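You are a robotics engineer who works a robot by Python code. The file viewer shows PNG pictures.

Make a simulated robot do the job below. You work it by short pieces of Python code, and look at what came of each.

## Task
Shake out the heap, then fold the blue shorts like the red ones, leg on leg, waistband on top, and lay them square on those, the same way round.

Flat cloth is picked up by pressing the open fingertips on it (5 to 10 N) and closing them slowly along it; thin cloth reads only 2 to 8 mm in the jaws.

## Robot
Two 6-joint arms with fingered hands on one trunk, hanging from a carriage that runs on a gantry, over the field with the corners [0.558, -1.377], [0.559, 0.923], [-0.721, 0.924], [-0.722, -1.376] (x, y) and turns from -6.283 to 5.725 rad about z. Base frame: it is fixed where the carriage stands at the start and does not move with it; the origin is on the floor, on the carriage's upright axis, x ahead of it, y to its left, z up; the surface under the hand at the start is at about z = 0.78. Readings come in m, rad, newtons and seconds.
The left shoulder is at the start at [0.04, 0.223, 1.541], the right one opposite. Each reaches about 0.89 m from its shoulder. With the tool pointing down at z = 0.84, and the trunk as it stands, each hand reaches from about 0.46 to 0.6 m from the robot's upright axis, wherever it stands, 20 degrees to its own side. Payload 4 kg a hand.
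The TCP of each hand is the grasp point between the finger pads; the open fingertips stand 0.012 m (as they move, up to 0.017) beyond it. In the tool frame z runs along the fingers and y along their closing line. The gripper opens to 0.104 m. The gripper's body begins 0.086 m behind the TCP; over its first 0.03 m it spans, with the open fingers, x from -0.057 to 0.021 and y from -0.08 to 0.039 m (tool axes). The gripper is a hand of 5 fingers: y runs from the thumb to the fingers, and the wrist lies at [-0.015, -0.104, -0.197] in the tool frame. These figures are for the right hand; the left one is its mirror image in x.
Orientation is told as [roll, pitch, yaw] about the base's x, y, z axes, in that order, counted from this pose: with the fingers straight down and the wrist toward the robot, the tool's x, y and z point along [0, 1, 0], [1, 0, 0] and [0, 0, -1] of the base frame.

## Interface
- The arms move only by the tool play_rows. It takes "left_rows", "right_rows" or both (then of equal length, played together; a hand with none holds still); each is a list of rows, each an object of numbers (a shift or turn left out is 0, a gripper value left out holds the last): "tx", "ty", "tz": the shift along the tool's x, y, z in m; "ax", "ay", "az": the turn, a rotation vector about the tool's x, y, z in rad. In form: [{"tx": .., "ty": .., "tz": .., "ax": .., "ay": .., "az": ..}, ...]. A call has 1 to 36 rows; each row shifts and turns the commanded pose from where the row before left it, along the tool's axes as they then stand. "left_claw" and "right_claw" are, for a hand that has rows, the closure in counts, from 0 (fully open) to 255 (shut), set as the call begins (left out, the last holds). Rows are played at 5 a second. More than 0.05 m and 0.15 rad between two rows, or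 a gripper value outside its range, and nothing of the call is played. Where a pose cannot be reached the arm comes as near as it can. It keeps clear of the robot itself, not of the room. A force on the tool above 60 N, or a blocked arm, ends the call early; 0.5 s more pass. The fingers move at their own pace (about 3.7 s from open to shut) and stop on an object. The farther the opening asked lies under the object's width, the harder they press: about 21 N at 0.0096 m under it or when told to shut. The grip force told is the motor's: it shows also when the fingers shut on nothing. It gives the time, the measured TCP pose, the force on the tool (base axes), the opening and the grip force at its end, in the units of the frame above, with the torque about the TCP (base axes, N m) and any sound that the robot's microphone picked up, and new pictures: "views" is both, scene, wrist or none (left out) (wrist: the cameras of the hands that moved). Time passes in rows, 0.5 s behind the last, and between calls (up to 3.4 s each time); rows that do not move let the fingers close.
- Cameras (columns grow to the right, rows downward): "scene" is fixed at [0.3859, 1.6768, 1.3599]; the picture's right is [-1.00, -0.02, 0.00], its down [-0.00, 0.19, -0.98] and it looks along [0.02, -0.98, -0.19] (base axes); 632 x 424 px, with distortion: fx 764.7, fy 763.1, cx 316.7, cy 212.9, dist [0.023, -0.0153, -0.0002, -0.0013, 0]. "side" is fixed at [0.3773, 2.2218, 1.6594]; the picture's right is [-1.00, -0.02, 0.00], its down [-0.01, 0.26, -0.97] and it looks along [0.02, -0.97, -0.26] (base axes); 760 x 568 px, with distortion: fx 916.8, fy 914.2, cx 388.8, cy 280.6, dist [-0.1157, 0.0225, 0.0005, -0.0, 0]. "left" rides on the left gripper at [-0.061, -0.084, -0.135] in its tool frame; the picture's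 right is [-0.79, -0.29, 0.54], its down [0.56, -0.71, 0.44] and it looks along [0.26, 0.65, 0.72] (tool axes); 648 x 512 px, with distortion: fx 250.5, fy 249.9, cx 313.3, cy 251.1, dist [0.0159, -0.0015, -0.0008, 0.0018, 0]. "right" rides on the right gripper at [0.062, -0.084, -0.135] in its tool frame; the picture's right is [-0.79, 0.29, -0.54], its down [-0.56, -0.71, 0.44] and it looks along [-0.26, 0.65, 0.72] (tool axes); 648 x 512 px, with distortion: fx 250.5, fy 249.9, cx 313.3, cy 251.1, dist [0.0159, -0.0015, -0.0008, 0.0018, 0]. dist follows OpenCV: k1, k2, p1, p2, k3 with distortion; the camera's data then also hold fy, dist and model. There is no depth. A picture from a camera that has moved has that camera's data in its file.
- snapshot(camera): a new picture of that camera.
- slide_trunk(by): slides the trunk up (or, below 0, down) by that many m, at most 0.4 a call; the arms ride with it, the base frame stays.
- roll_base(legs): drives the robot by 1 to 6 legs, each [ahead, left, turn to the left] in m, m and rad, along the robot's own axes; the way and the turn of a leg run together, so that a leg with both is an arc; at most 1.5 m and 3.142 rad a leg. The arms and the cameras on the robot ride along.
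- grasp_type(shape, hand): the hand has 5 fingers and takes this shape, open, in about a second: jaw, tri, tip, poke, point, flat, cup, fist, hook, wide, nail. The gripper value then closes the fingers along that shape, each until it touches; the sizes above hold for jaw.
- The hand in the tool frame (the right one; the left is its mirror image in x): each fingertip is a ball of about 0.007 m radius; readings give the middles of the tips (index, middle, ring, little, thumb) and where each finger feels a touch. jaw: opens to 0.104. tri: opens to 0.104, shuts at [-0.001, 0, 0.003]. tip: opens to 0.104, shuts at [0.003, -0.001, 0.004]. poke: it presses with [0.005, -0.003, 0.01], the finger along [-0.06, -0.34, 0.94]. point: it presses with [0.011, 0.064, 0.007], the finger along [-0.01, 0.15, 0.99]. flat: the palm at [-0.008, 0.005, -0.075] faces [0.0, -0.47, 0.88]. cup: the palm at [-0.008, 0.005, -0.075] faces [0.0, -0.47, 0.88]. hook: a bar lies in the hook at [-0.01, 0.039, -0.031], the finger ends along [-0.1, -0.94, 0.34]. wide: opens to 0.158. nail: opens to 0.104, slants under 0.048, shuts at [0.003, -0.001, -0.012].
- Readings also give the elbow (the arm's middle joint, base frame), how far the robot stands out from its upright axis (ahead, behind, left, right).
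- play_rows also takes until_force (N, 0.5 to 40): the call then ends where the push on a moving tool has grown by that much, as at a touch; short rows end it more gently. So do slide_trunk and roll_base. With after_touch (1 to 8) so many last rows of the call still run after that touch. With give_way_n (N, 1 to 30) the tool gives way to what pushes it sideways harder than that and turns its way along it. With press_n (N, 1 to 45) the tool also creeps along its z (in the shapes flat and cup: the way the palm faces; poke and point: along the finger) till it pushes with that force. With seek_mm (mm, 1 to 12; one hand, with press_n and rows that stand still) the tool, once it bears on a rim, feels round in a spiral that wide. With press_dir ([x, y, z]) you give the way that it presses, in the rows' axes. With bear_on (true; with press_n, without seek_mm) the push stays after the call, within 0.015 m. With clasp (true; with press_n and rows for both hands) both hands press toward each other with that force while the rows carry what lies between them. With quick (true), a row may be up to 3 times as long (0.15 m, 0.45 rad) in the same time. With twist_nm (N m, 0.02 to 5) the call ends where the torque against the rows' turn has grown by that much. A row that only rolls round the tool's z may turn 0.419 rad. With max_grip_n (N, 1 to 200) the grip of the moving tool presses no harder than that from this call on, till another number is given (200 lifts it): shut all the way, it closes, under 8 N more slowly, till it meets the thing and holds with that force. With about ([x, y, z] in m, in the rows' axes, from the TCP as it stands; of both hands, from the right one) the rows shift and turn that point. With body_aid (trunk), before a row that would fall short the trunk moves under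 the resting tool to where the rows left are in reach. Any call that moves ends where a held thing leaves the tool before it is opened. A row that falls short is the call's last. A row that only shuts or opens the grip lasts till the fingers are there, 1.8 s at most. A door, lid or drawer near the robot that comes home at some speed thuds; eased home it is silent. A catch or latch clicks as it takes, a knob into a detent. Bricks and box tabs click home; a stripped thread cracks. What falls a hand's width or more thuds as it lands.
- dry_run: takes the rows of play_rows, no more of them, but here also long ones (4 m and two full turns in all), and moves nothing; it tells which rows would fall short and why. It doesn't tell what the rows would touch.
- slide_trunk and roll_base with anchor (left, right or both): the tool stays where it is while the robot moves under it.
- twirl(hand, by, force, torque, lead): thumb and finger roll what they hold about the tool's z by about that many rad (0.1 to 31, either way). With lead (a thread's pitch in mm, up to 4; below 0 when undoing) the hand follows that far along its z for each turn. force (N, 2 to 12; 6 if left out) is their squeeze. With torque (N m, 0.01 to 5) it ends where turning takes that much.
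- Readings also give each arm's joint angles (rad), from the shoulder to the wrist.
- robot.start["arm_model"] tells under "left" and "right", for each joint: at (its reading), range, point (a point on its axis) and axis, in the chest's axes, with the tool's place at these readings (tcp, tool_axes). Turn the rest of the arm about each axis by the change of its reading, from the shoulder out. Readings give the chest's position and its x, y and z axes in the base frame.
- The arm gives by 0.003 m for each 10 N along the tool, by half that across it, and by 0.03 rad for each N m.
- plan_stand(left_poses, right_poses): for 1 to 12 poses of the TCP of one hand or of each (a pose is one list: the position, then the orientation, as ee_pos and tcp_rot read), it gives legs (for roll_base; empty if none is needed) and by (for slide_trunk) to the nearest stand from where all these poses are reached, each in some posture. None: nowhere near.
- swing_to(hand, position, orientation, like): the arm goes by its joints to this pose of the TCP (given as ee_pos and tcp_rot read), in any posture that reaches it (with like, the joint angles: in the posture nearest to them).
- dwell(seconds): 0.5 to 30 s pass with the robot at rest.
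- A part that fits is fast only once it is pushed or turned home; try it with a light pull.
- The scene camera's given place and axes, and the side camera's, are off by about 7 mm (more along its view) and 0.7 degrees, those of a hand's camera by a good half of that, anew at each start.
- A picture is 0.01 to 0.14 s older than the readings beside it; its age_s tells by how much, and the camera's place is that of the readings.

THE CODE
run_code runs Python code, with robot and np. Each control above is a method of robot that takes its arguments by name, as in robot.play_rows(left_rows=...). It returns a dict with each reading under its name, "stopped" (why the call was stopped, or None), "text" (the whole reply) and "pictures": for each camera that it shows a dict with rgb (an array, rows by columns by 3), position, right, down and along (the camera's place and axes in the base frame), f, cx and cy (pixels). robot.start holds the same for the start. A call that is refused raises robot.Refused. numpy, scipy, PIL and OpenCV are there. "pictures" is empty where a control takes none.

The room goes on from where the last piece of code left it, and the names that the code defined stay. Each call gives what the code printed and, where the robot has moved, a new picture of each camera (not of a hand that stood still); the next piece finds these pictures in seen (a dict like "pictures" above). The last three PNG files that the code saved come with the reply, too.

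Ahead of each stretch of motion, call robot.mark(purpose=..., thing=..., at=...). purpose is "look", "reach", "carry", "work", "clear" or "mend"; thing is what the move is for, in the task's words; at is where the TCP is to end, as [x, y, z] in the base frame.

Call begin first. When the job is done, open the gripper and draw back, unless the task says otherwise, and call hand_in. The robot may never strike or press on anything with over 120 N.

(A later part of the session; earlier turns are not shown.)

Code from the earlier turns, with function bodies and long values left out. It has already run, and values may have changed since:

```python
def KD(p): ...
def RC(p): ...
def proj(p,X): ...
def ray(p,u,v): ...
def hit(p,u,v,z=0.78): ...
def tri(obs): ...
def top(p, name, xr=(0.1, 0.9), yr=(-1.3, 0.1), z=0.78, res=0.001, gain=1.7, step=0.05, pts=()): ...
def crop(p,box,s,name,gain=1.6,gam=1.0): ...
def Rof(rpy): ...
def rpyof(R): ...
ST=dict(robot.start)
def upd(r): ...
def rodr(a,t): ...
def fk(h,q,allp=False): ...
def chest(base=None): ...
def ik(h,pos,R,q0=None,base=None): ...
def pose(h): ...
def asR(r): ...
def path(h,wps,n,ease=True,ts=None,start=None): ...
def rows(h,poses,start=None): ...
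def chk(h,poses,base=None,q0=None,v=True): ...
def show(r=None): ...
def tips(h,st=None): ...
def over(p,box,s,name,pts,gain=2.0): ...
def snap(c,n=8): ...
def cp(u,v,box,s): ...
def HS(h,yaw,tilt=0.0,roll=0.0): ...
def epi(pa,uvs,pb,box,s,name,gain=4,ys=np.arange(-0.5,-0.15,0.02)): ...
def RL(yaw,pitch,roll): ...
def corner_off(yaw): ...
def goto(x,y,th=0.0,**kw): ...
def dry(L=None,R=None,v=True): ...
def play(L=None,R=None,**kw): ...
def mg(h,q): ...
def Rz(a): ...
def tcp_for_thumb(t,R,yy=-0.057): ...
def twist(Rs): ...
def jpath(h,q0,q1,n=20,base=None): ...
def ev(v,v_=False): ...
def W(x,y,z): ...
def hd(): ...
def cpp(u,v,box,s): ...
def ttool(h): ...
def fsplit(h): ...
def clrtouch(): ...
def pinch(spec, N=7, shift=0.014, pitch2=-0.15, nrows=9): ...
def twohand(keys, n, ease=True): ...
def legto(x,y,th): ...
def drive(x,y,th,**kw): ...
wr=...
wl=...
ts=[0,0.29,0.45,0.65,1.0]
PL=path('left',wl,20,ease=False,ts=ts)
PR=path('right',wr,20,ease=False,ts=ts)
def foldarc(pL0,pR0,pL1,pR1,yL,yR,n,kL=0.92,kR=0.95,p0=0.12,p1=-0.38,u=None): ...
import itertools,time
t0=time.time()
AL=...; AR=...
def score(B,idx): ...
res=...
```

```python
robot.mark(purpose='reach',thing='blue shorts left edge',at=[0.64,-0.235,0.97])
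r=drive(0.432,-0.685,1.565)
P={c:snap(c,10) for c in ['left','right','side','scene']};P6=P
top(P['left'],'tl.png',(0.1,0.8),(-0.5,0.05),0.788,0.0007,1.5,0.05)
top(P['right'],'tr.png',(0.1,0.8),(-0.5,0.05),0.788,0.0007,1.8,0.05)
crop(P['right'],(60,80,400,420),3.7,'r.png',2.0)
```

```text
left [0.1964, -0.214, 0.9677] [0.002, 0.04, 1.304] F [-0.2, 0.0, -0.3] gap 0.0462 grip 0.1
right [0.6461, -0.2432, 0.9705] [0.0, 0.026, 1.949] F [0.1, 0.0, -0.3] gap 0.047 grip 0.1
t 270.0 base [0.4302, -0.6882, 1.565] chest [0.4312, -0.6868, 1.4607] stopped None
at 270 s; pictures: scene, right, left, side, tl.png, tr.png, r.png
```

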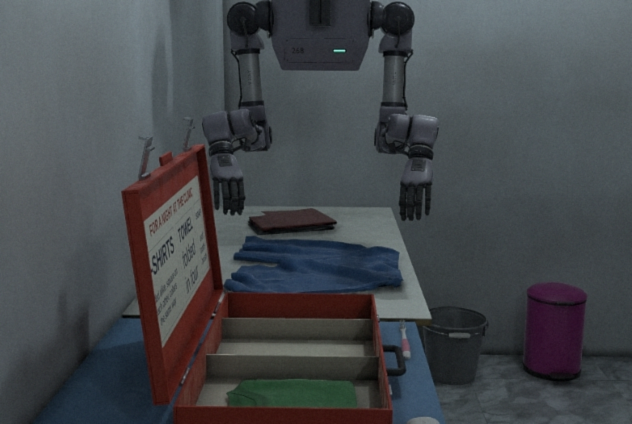

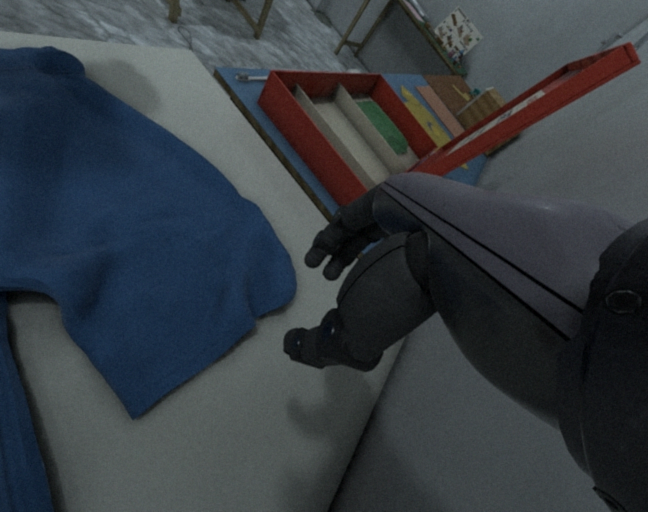

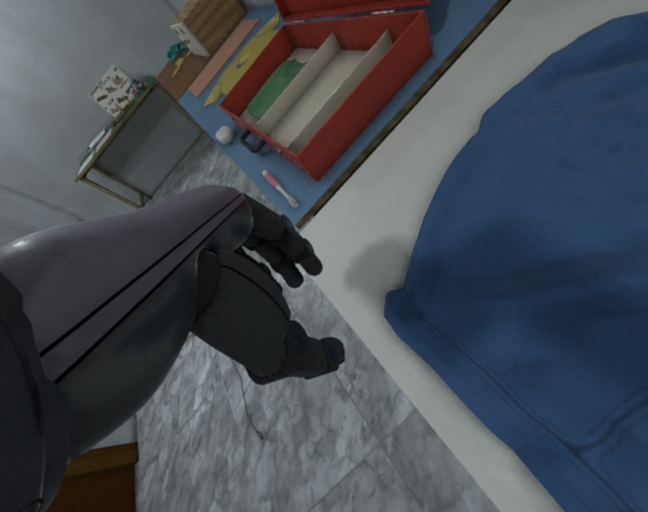

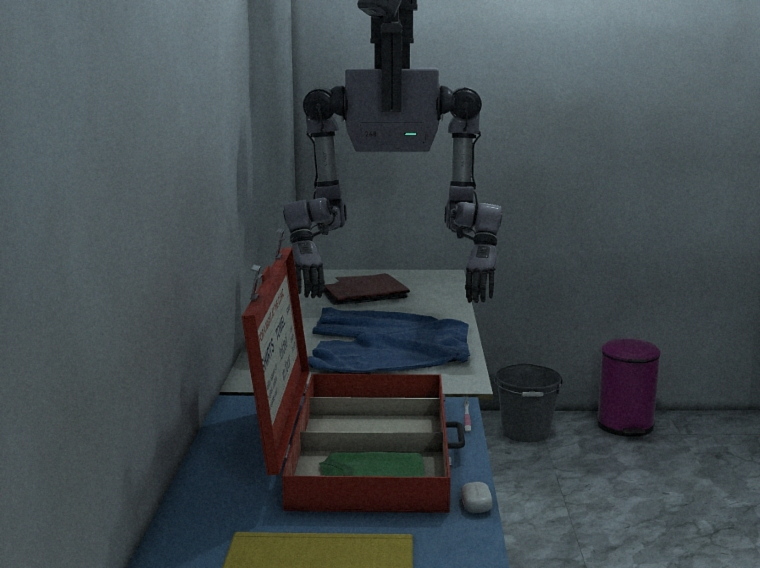

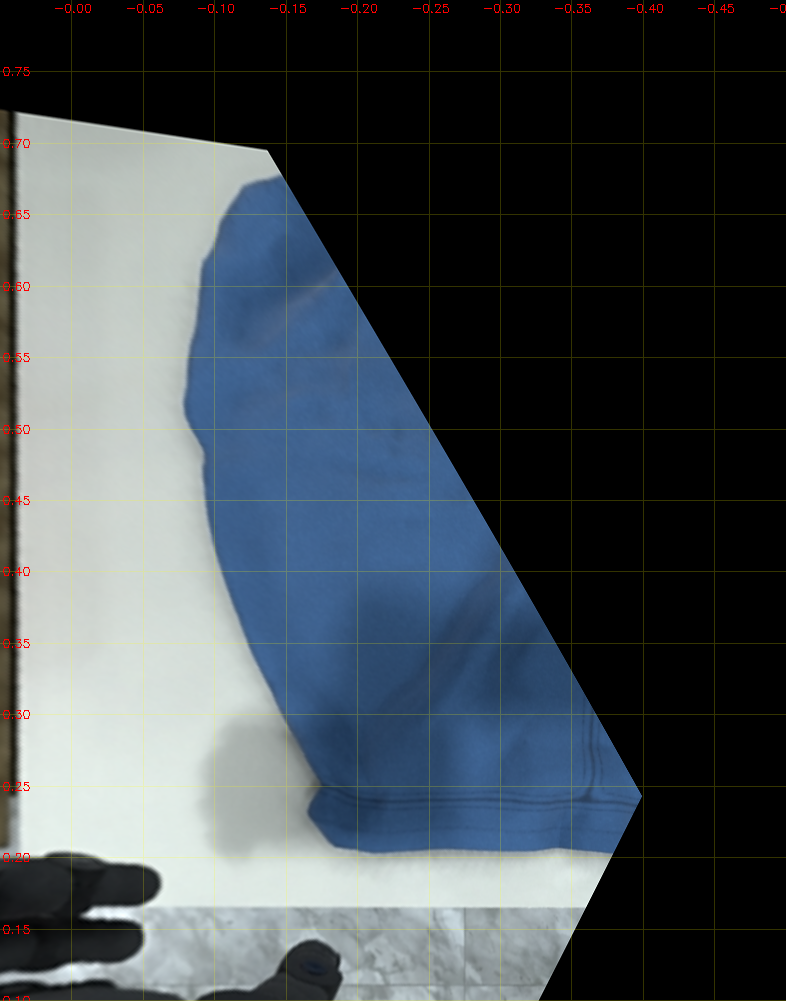

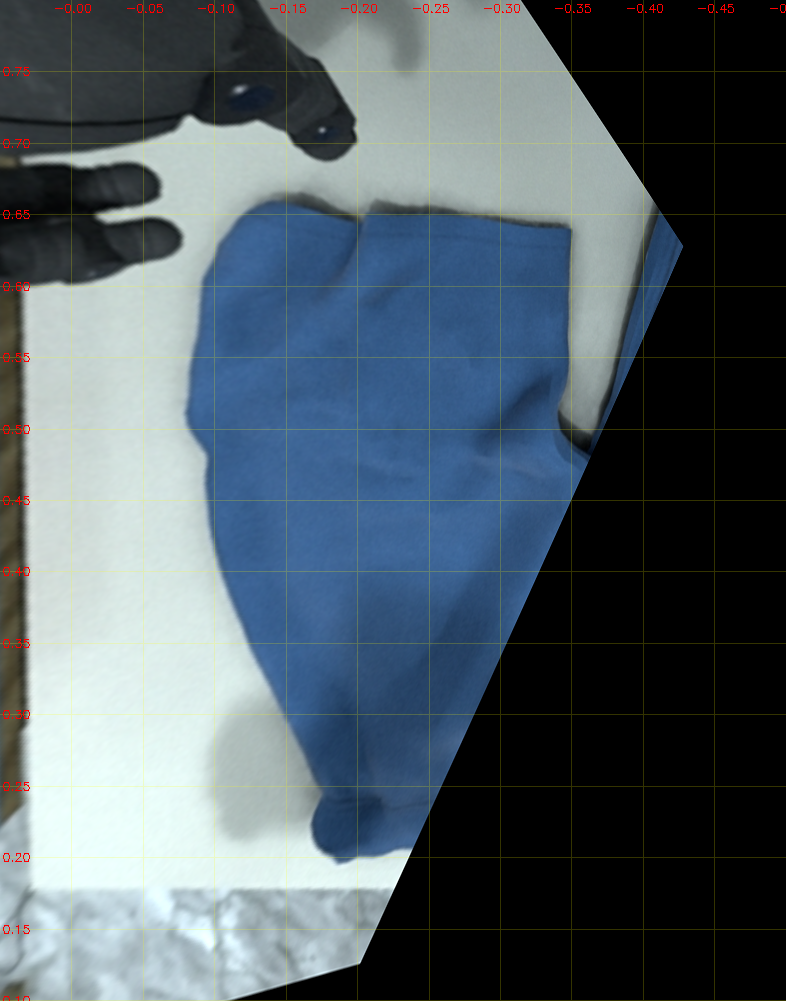

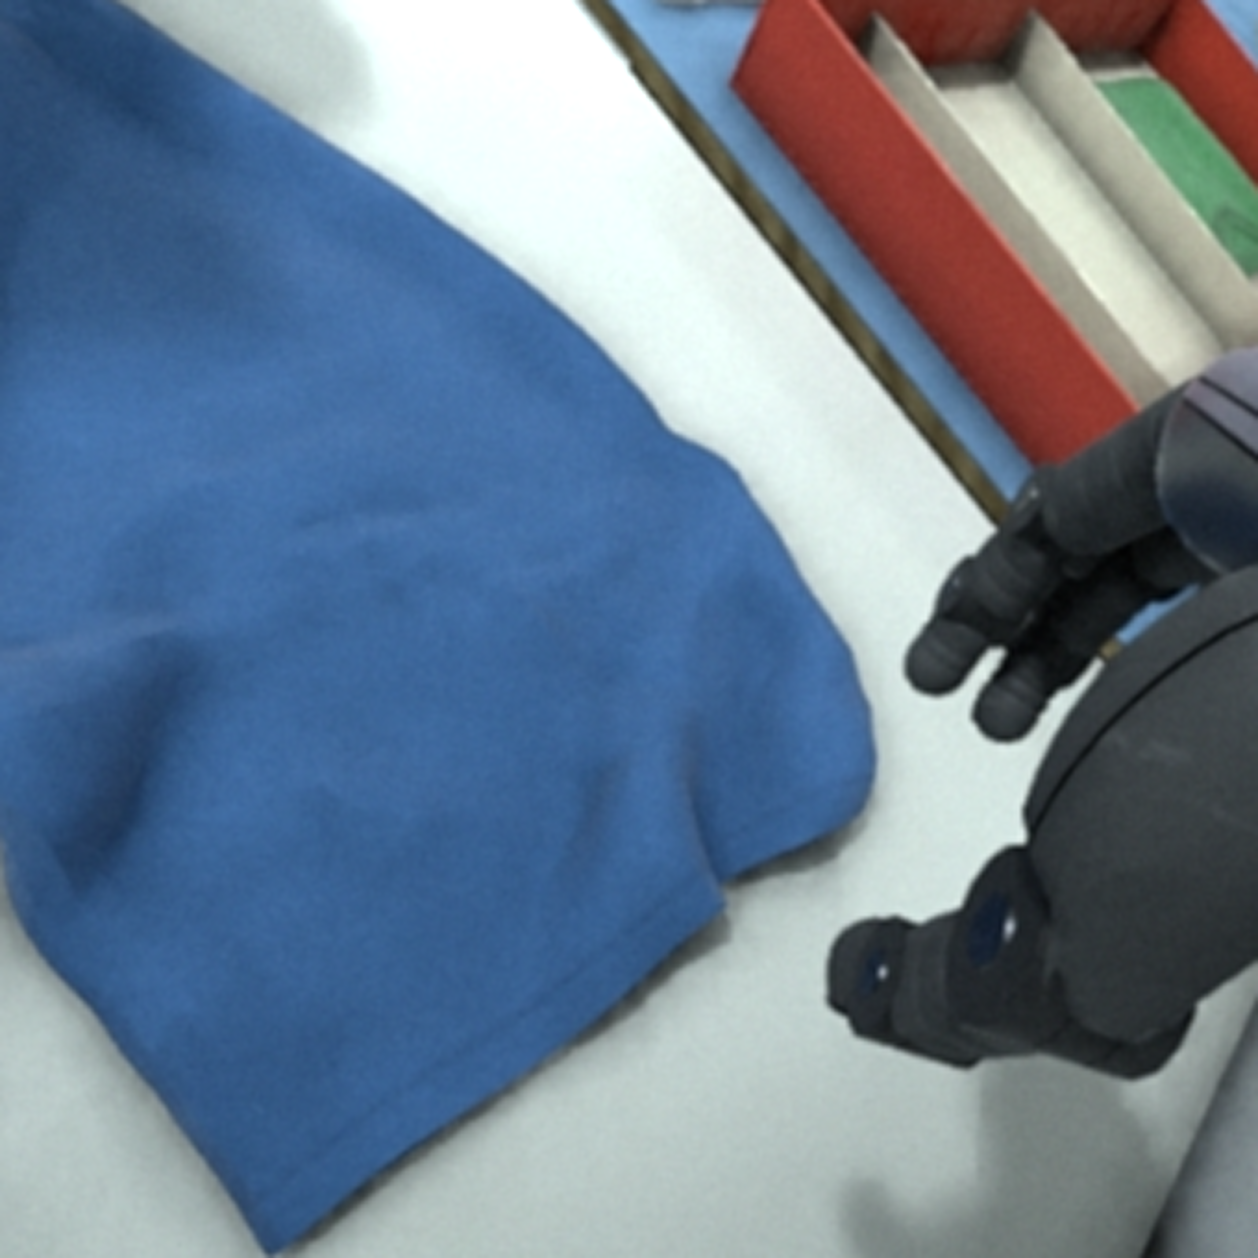

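```python
S=snap('scene',30)
crop(S,(215,262,295,302),16,'a.png',2.6)
crop(S,(345,258,415,298),16,'b.png',2.6)
crop(P['left'],(350,240,470,380),8,'l.png',2.0)
```

```text
at 270 s; pictures: a.png, b.png, l.png
```

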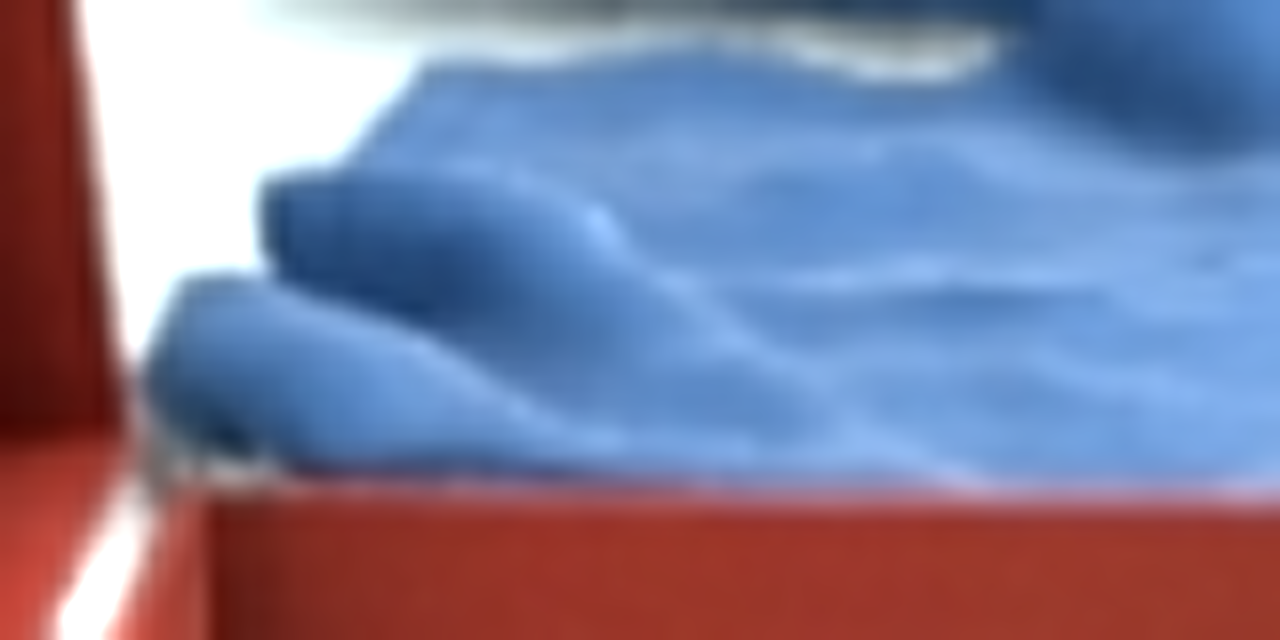

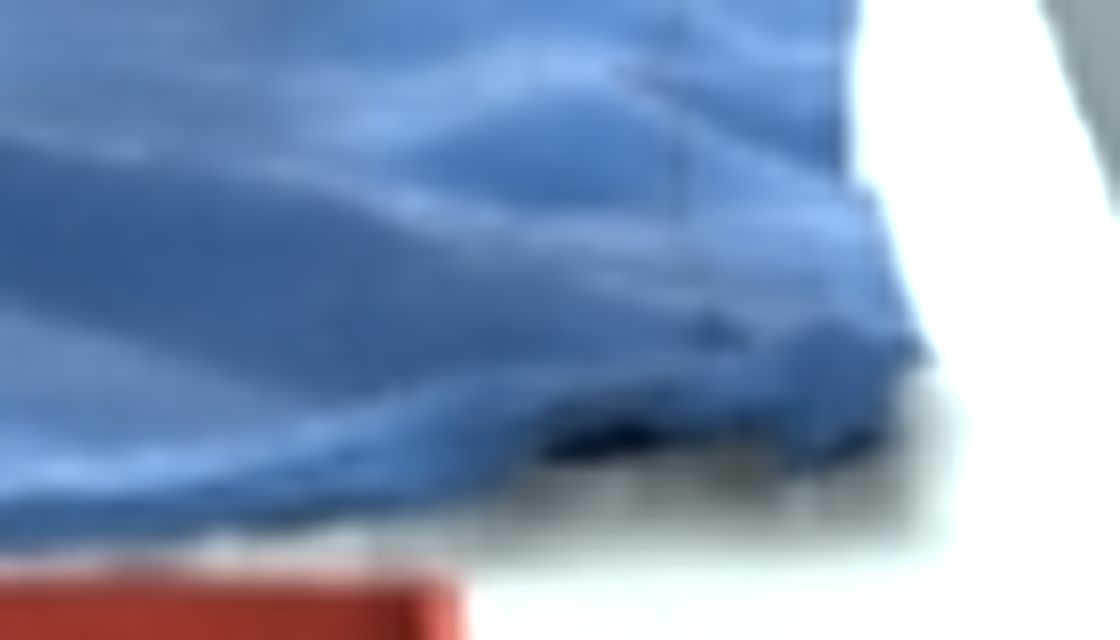

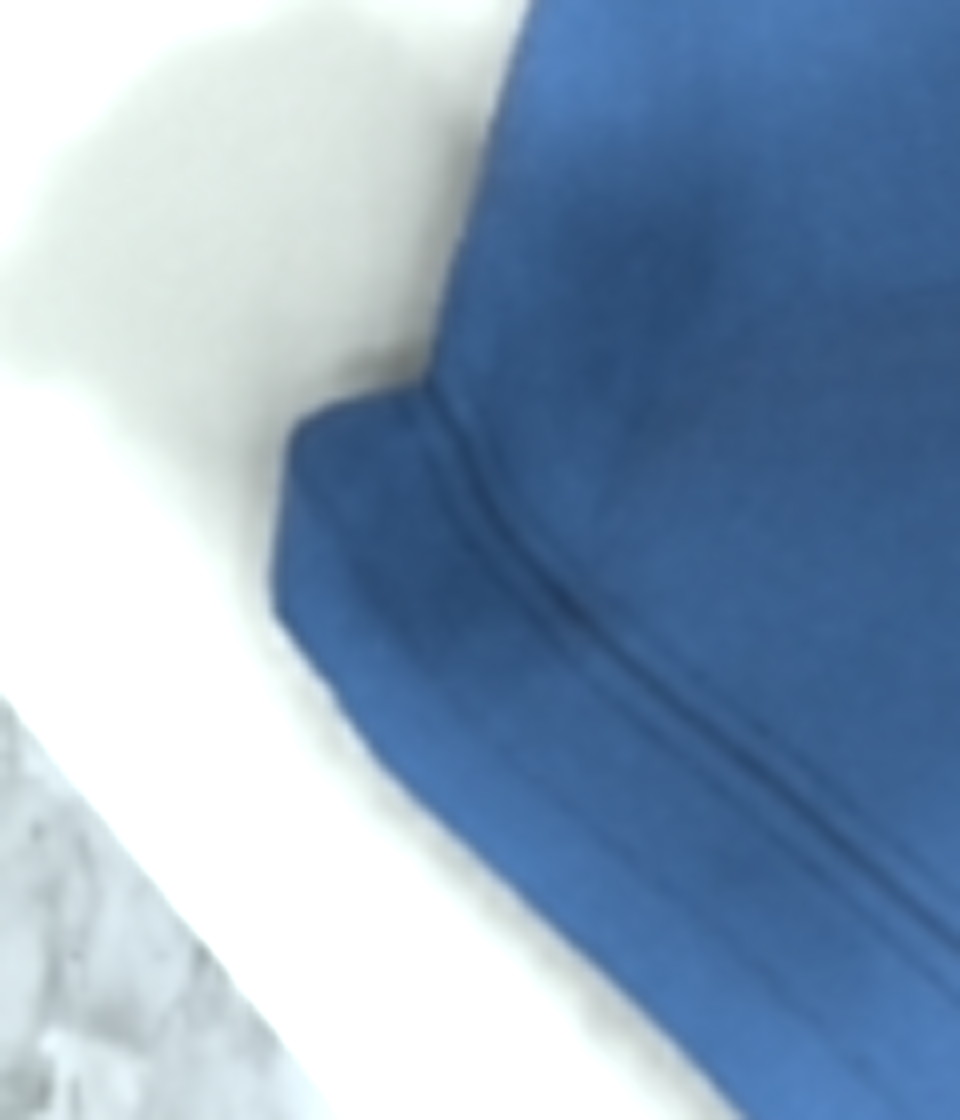

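```python
wl=[((0.228,-0.185,0.85),RL(1.38,0.03,0)),((0.233,-0.181,0.805),RL(1.38,0.03,0))]
wr=[((0.626,-0.118,0.86),RL(1.9,0.02,0)),((0.622,-0.108,0.806),RL(1.9,0.03,0))]
PL=path('left',wl,12);PR=path('right',wr,12)
chk('left',PL);chk('right',PR)
if dry(PL,PR):
    robot.mark(purpose='reach',thing='blue shorts left edge',at=[0.622,-0.108,0.794])
    r=play(PL,PR)
    print(tips('left'));print(tips('right'))
    P={c:snap(c,6) for c in ['left','right','side']}
    crop(P['right'],(150,150,450,420),4,'r.png',2.2)
    crop(P['left'],(200,150,500,420),4,'l.png',1.7)
    crop(P['side'],(290,295,490,385),7,'b.png',1.8)
```

```text
left maxerr 0.0000 minmargin 0.30 maxdq 0.07 qend [ 0.15 -0.1   0.    1.14  0.02 -0.68 -0.21]
right maxerr 0.0000 minmargin 0.31 maxdq 0.12 qend [ 0.47 -0.08  0.    0.71  0.19 -0.6  -0.45]
DRY ok
left [0.2325, -0.1805, 0.8052] [0.002, 0.033, 1.375] F [0.0, 0.0, 0.0] gap 0.0462 grip 0.0
right [0.6222, -0.1077, 0.8059] [-0.003, 0.026, 1.901] F [0.3, -0.3, -0.2] gap 0.047 grip 0.0
t 272.9 base [0.4301, -0.6877, 1.565] chest [0.4311, -0.6864, 1.4606] stopped None
[[ 0.246 -0.152  0.799]
 [ 0.229 -0.148  0.8  ]
 [ 0.211 -0.144  0.804]
 [ 0.19  -0.14   0.816]
 [ 0.227 -0.211  0.803]]
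[[ 0.604 -0.081  0.801]
 [ 0.621 -0.076  0.802]
 [ 0.64  -0.069  0.805]
 [ 0.659 -0.061  0.817]
 [ 0.633 -0.137  0.803]]
at 273 s; pictures: scene, right, left, side, r.png, l.png, b.png
```

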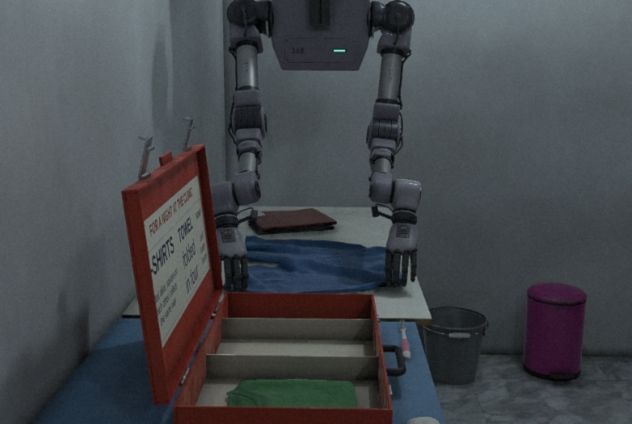

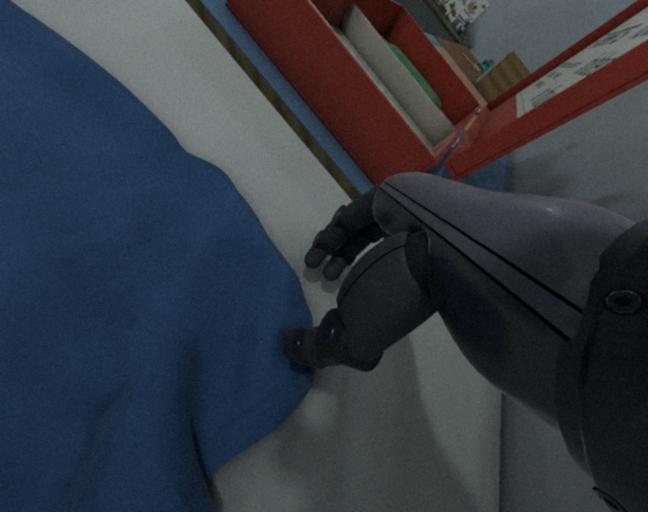

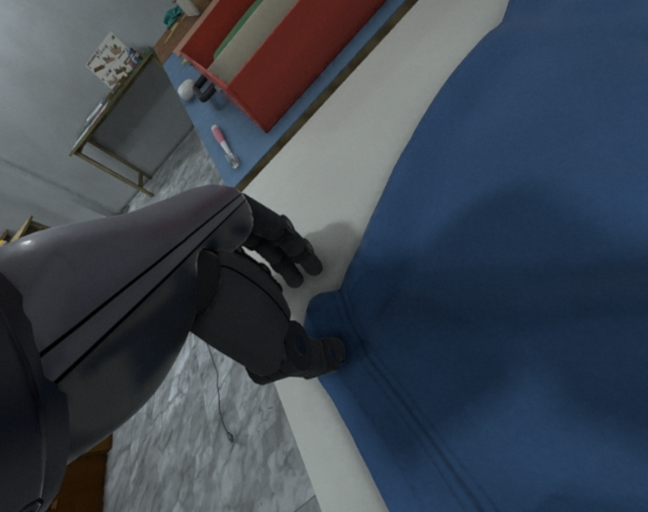

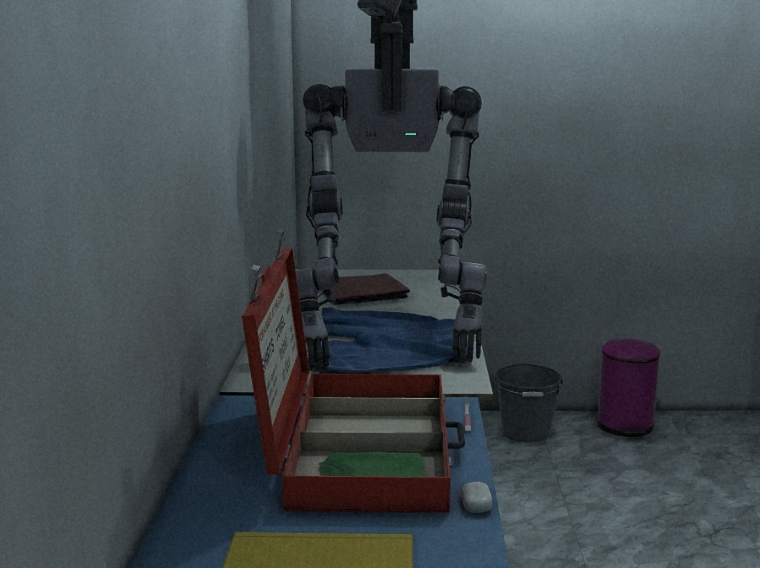

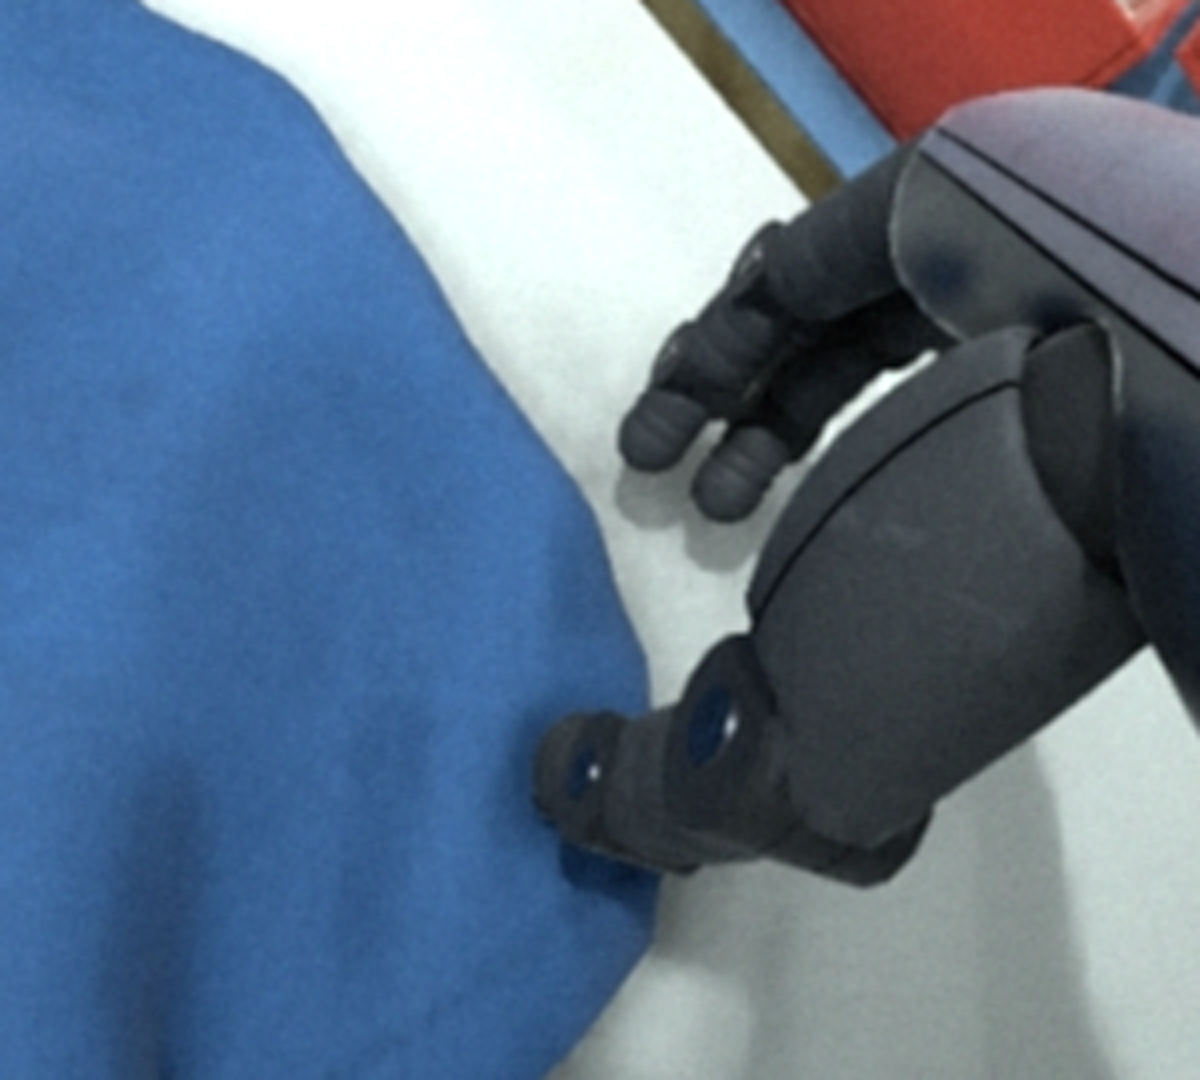

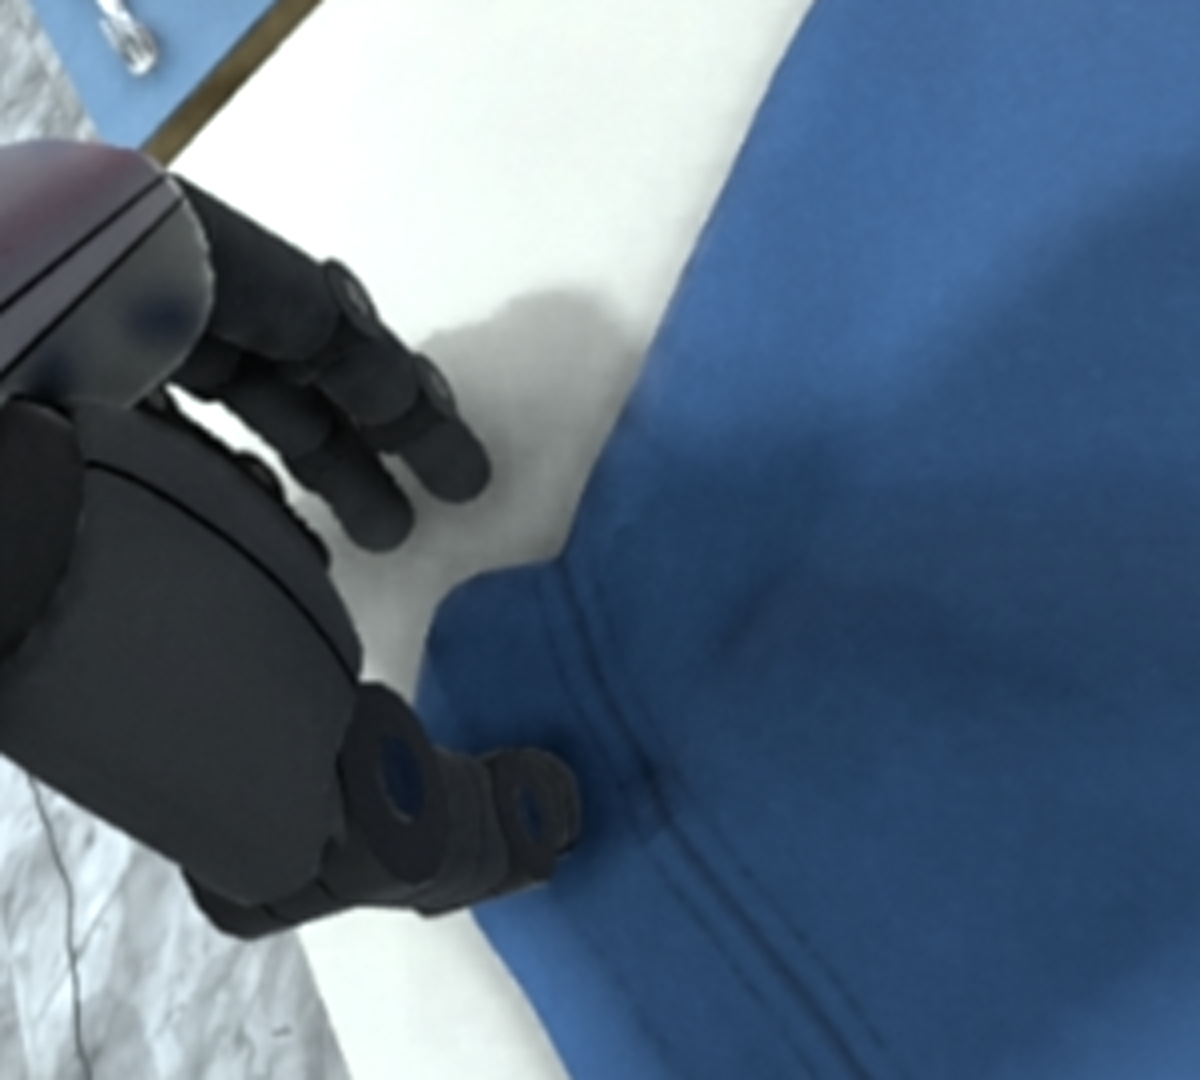

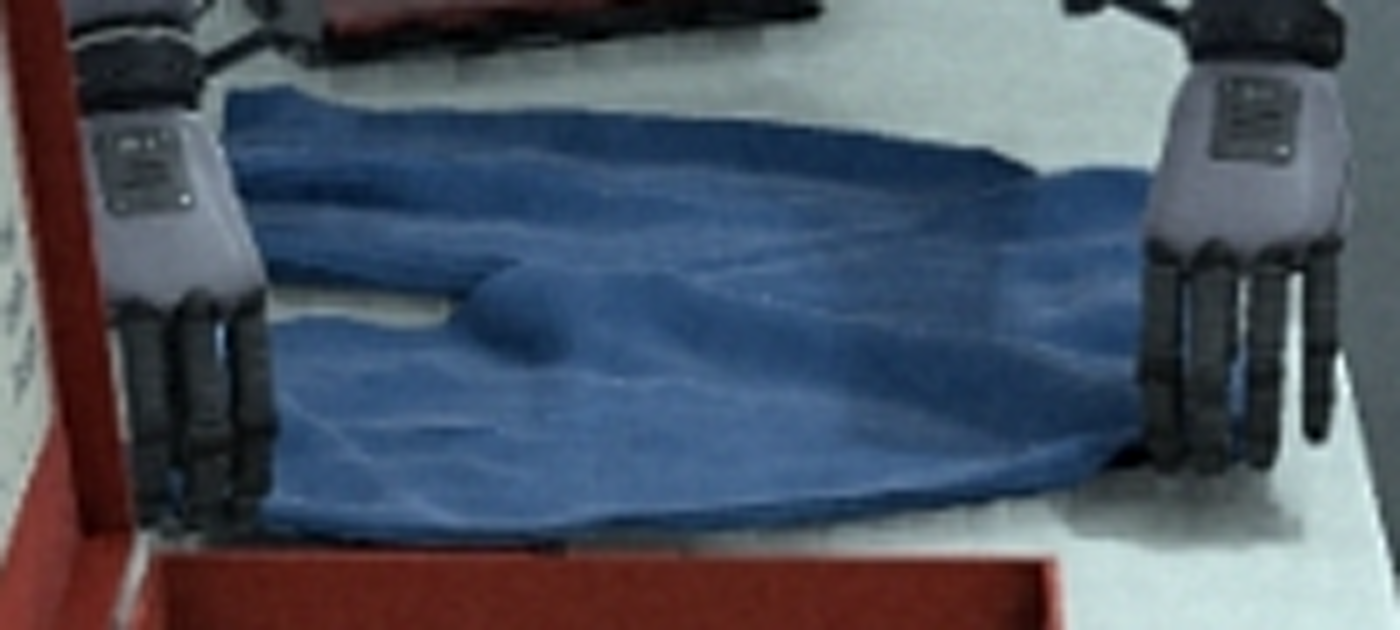

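```python
r=pinch({'left':(np.array([0.2355,-0.1825,0.796]),1.38,0.03,0),'right':(np.array([0.619,-0.110,0.796]),1.9,0.03,0)},N=7,shift=-0.018,pitch2=0.08)
P={c:snap(c,6) for c in ['left','right','side']}
crop(P['right'],(150,150,450,420),4,'r.png',2.2)
crop(P['left'],(200,150,500,420),4,'l.png',1.7)
crop(P['side'],(290,295,490,385),7,'b.png',1.8)
```

```text
left [0.2357, -0.1805, 0.7926] [-0.003, 0.028, 1.384] F [-1.1, -1.1, 6.7] gap 0.0475 grip 0.0
right [0.6189, -0.1077, 0.7932] [-0.002, 0.037, 1.899] F [0.9, -1.1, 6.6] gap 0.0455 grip 0.0
t 274.4 base [0.4301, -0.6877, 1.565] chest [0.4311, -0.686, 1.4606] stopped None
left F [-1.1 -1.1  6.7] T [-0.09 -0.01 -0.01] Ttool [ 0.087 -0.026  0.01 ] touch [[-0.0124, 0.0323, 0.0116], None, None, None, None] tips [[0.2489, -0.1516, 0.788], [0.2318, -0.1482, 0.7877], [0.2135, -0.1447, 0.7912], [0.1926, -0.14, 0.8031], [0.2298, -0.2121, 0.7902]]
right F [ 0.9 -1.1  6.6] T [-0.07  0.   -0.02] Ttool [0.066 0.023 0.019] touch [[0.0126, 0.031, 0.0113], [-0.0102, 0.0299, 0.0126], None, None, None] tips [[0.6011, -0.0806, 0.7879], [0.6179, -0.076, 0.789], [0.6366, -0.0687, 0.7922], [0.6562, -0.0612, 0.8039], [0.6293, -0.1375, 0.791]]
left [0.2327, -0.1979, 0.7934] [0.002, 0.073, 1.382] F [-0.6, -0.1, 6.3] gap 0.0 grip 21.0
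right [0.6242, -0.1246, 0.7925] [0.007, 0.075, 1.899] F [0.2, -1.7, 7.5] gap 0.0 grip 20.6
t 277.3 base [0.4301, -0.6877, 1.565] chest [0.4311, -0.6859, 1.4607] stopped None
left F [-0.6 -0.1  6.3] T [-0.03 -0.02  0.01] Ttool [ 0.026 -0.026 -0.008] touch None tips [[0.2397, -0.1945, 0.7876], [0.2239, -0.1918, 0.7889], [0.2075, -0.1934, 0.7927], [0.1905, -0.1879, 0.8057], [0.2298, -0.2092, 0.7899]]
right F [ 0.2 -1.7  7.5] T [-0.07 -0.01 -0.01] Ttool [0.069 0.014 0.009] touch None tips [[0.6175, -0.1241, 0.7885], [0.6332, -0.1191, 0.7883], [0.6487, -0.1164, 0.7928], [0.6642, -0.1089, 0.804], [0.6287, -0.1364, 0.79]]
at 277 s; pictures: scene, right, left, side, r.png, l.png, b.png
```

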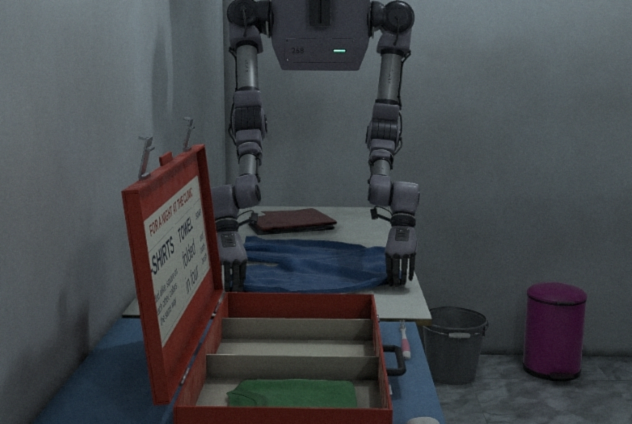

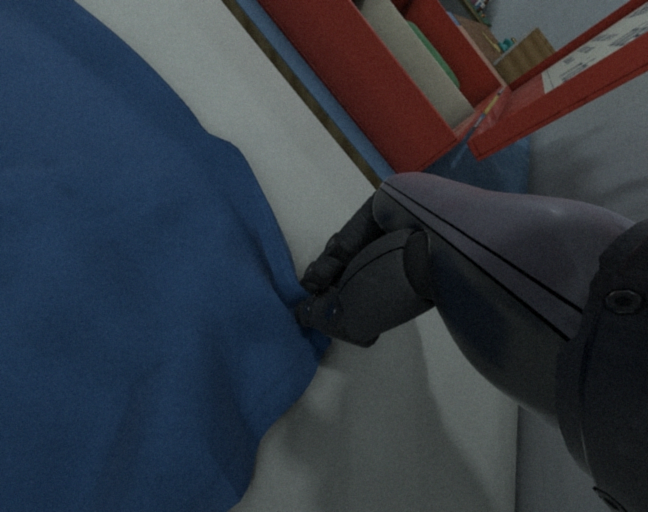

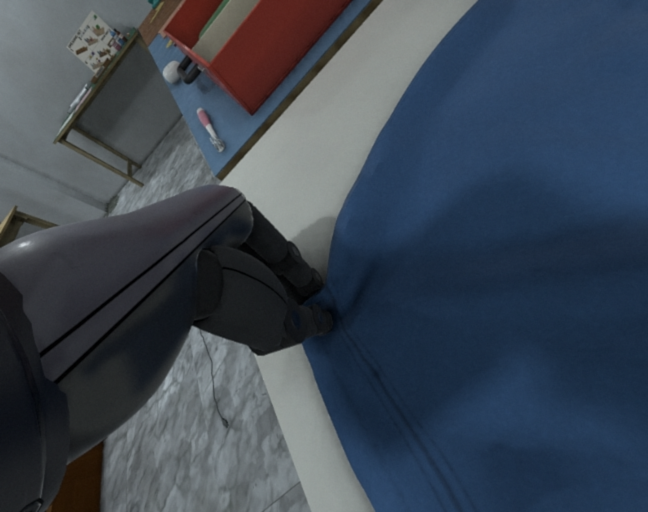

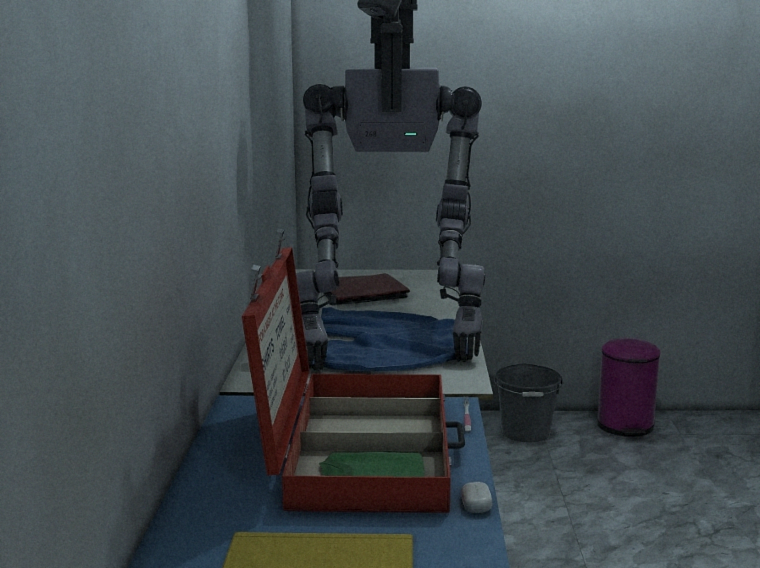

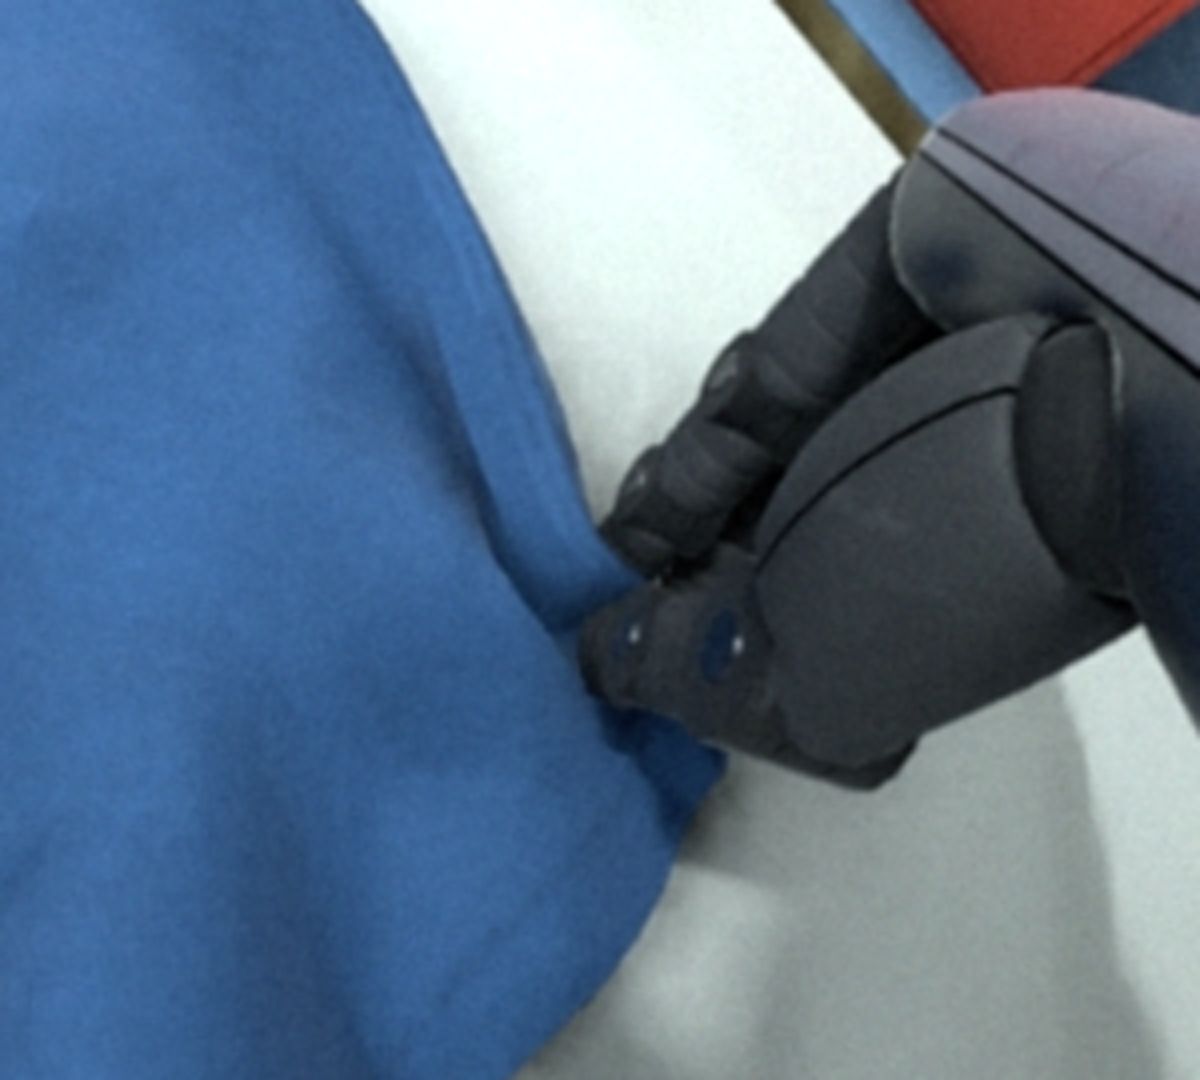

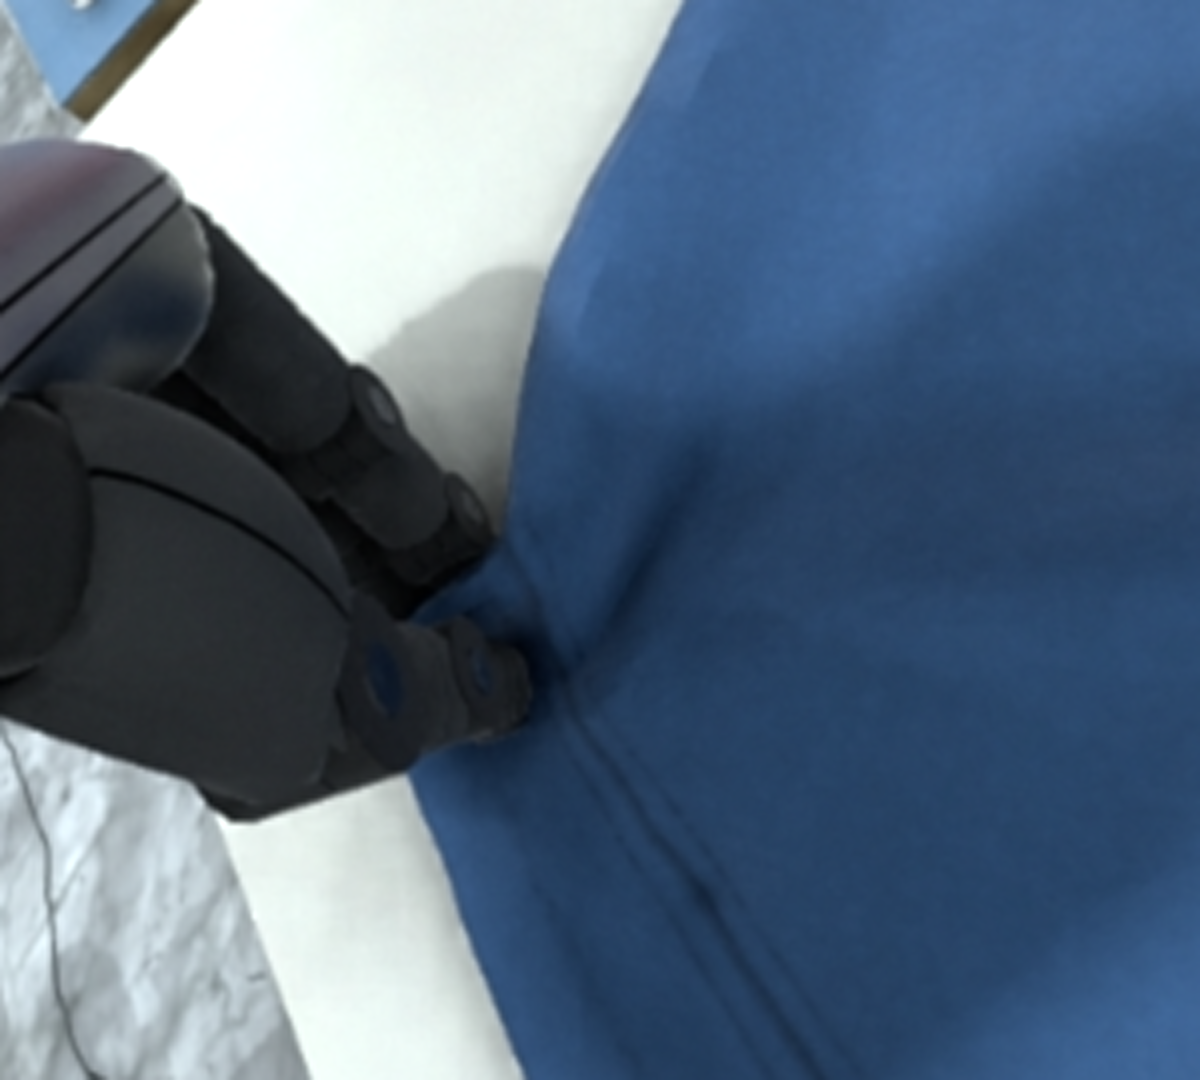

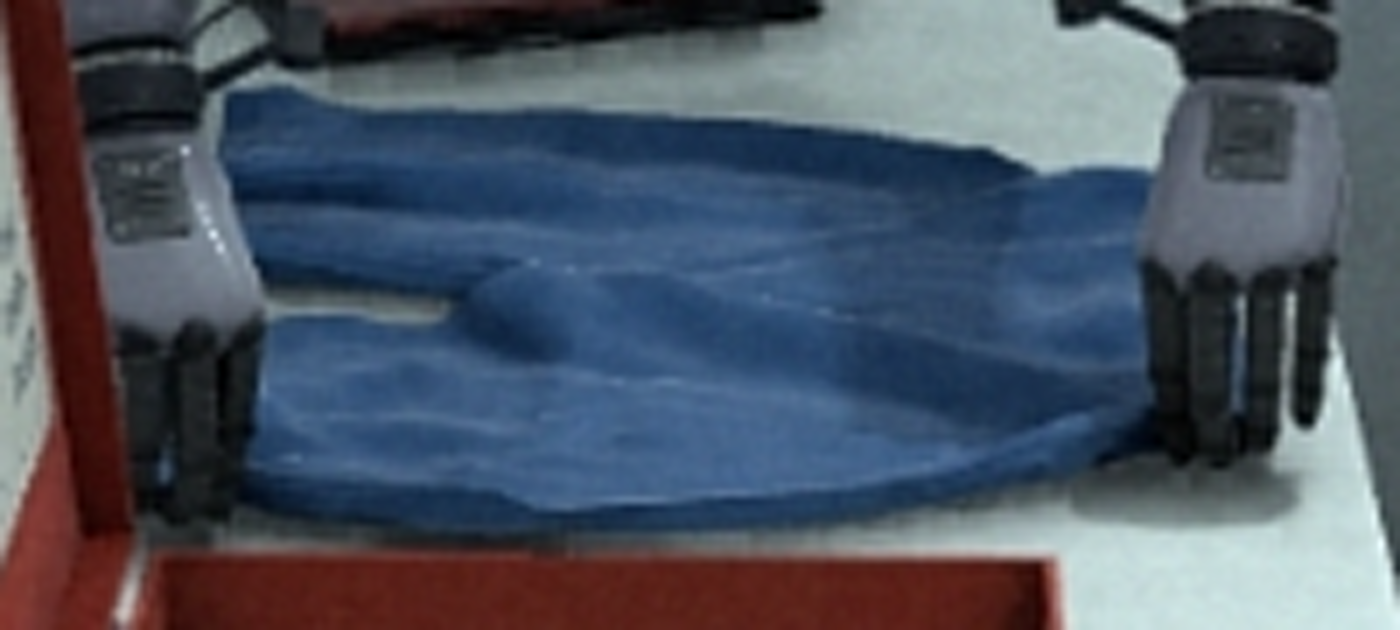

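```python
keys=[((0.233,-0.200,0.835),RL(1.34,0.06,0),(0.626,-0.128,0.875),RL(1.92,0.06,0)),
      ((0.232,-0.230,0.880),RL(1.28,0.02,0),(0.629,-0.180,0.960),RL(1.92,0.02,0)),
      ((0.231,-0.273,0.908),RL(1.24,-0.03,0),(0.631,-0.262,1.020),RL(1.92,-0.03,0))]
PL,PR=twohand(keys,14)
print([round(float(np.linalg.norm(a[0]-b[0])),3) for a,b in zip(PL,PR)])
chk('left',PL);chk('right',PR)
if dry(PL,PR):
    robot.mark(purpose='work',thing='blue shorts, fold leg on leg',at=[0.631,-0.262,1.02])
    r=play(PL,PR)
    P={c:snap(c,6) for c in ['left','right','side']}
    crop(P['side'],(280,235,500,385),6,'b.png',1.8)
```

```text
[0.398, 0.399, 0.399, 0.4, 0.401, 0.403, 0.405, 0.406, 0.408, 0.41, 0.412, 0.413, 0.414, 0.416]
left maxerr 0.0000 minmargin 0.29 maxdq 0.08 qend [-0.2  -0.11  0.    1.86  0.15 -1.03 -0.42]
right maxerr 0.0000 minmargin 0.23 maxdq 0.15 qend [-0.1  -0.17  0.    2.14  0.1  -1.41 -0.41]
DRY ok
left [0.2312, -0.2749, 0.9052] [-0.007, -0.023, 1.236] F [0.6, -0.1, -0.7] gap 0.0 grip 20.8
right [0.6306, -0.2644, 1.0167] [0.0, -0.028, 1.918] F [-0.4, -0.1, -1.2] gap 0.0 grip 21.7
t 280.6 base [0.4301, -0.6877, 1.565] chest [0.4312, -0.6864, 1.4606] stopped None
at 281 s; pictures: scene, right, left, side, b.png
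```

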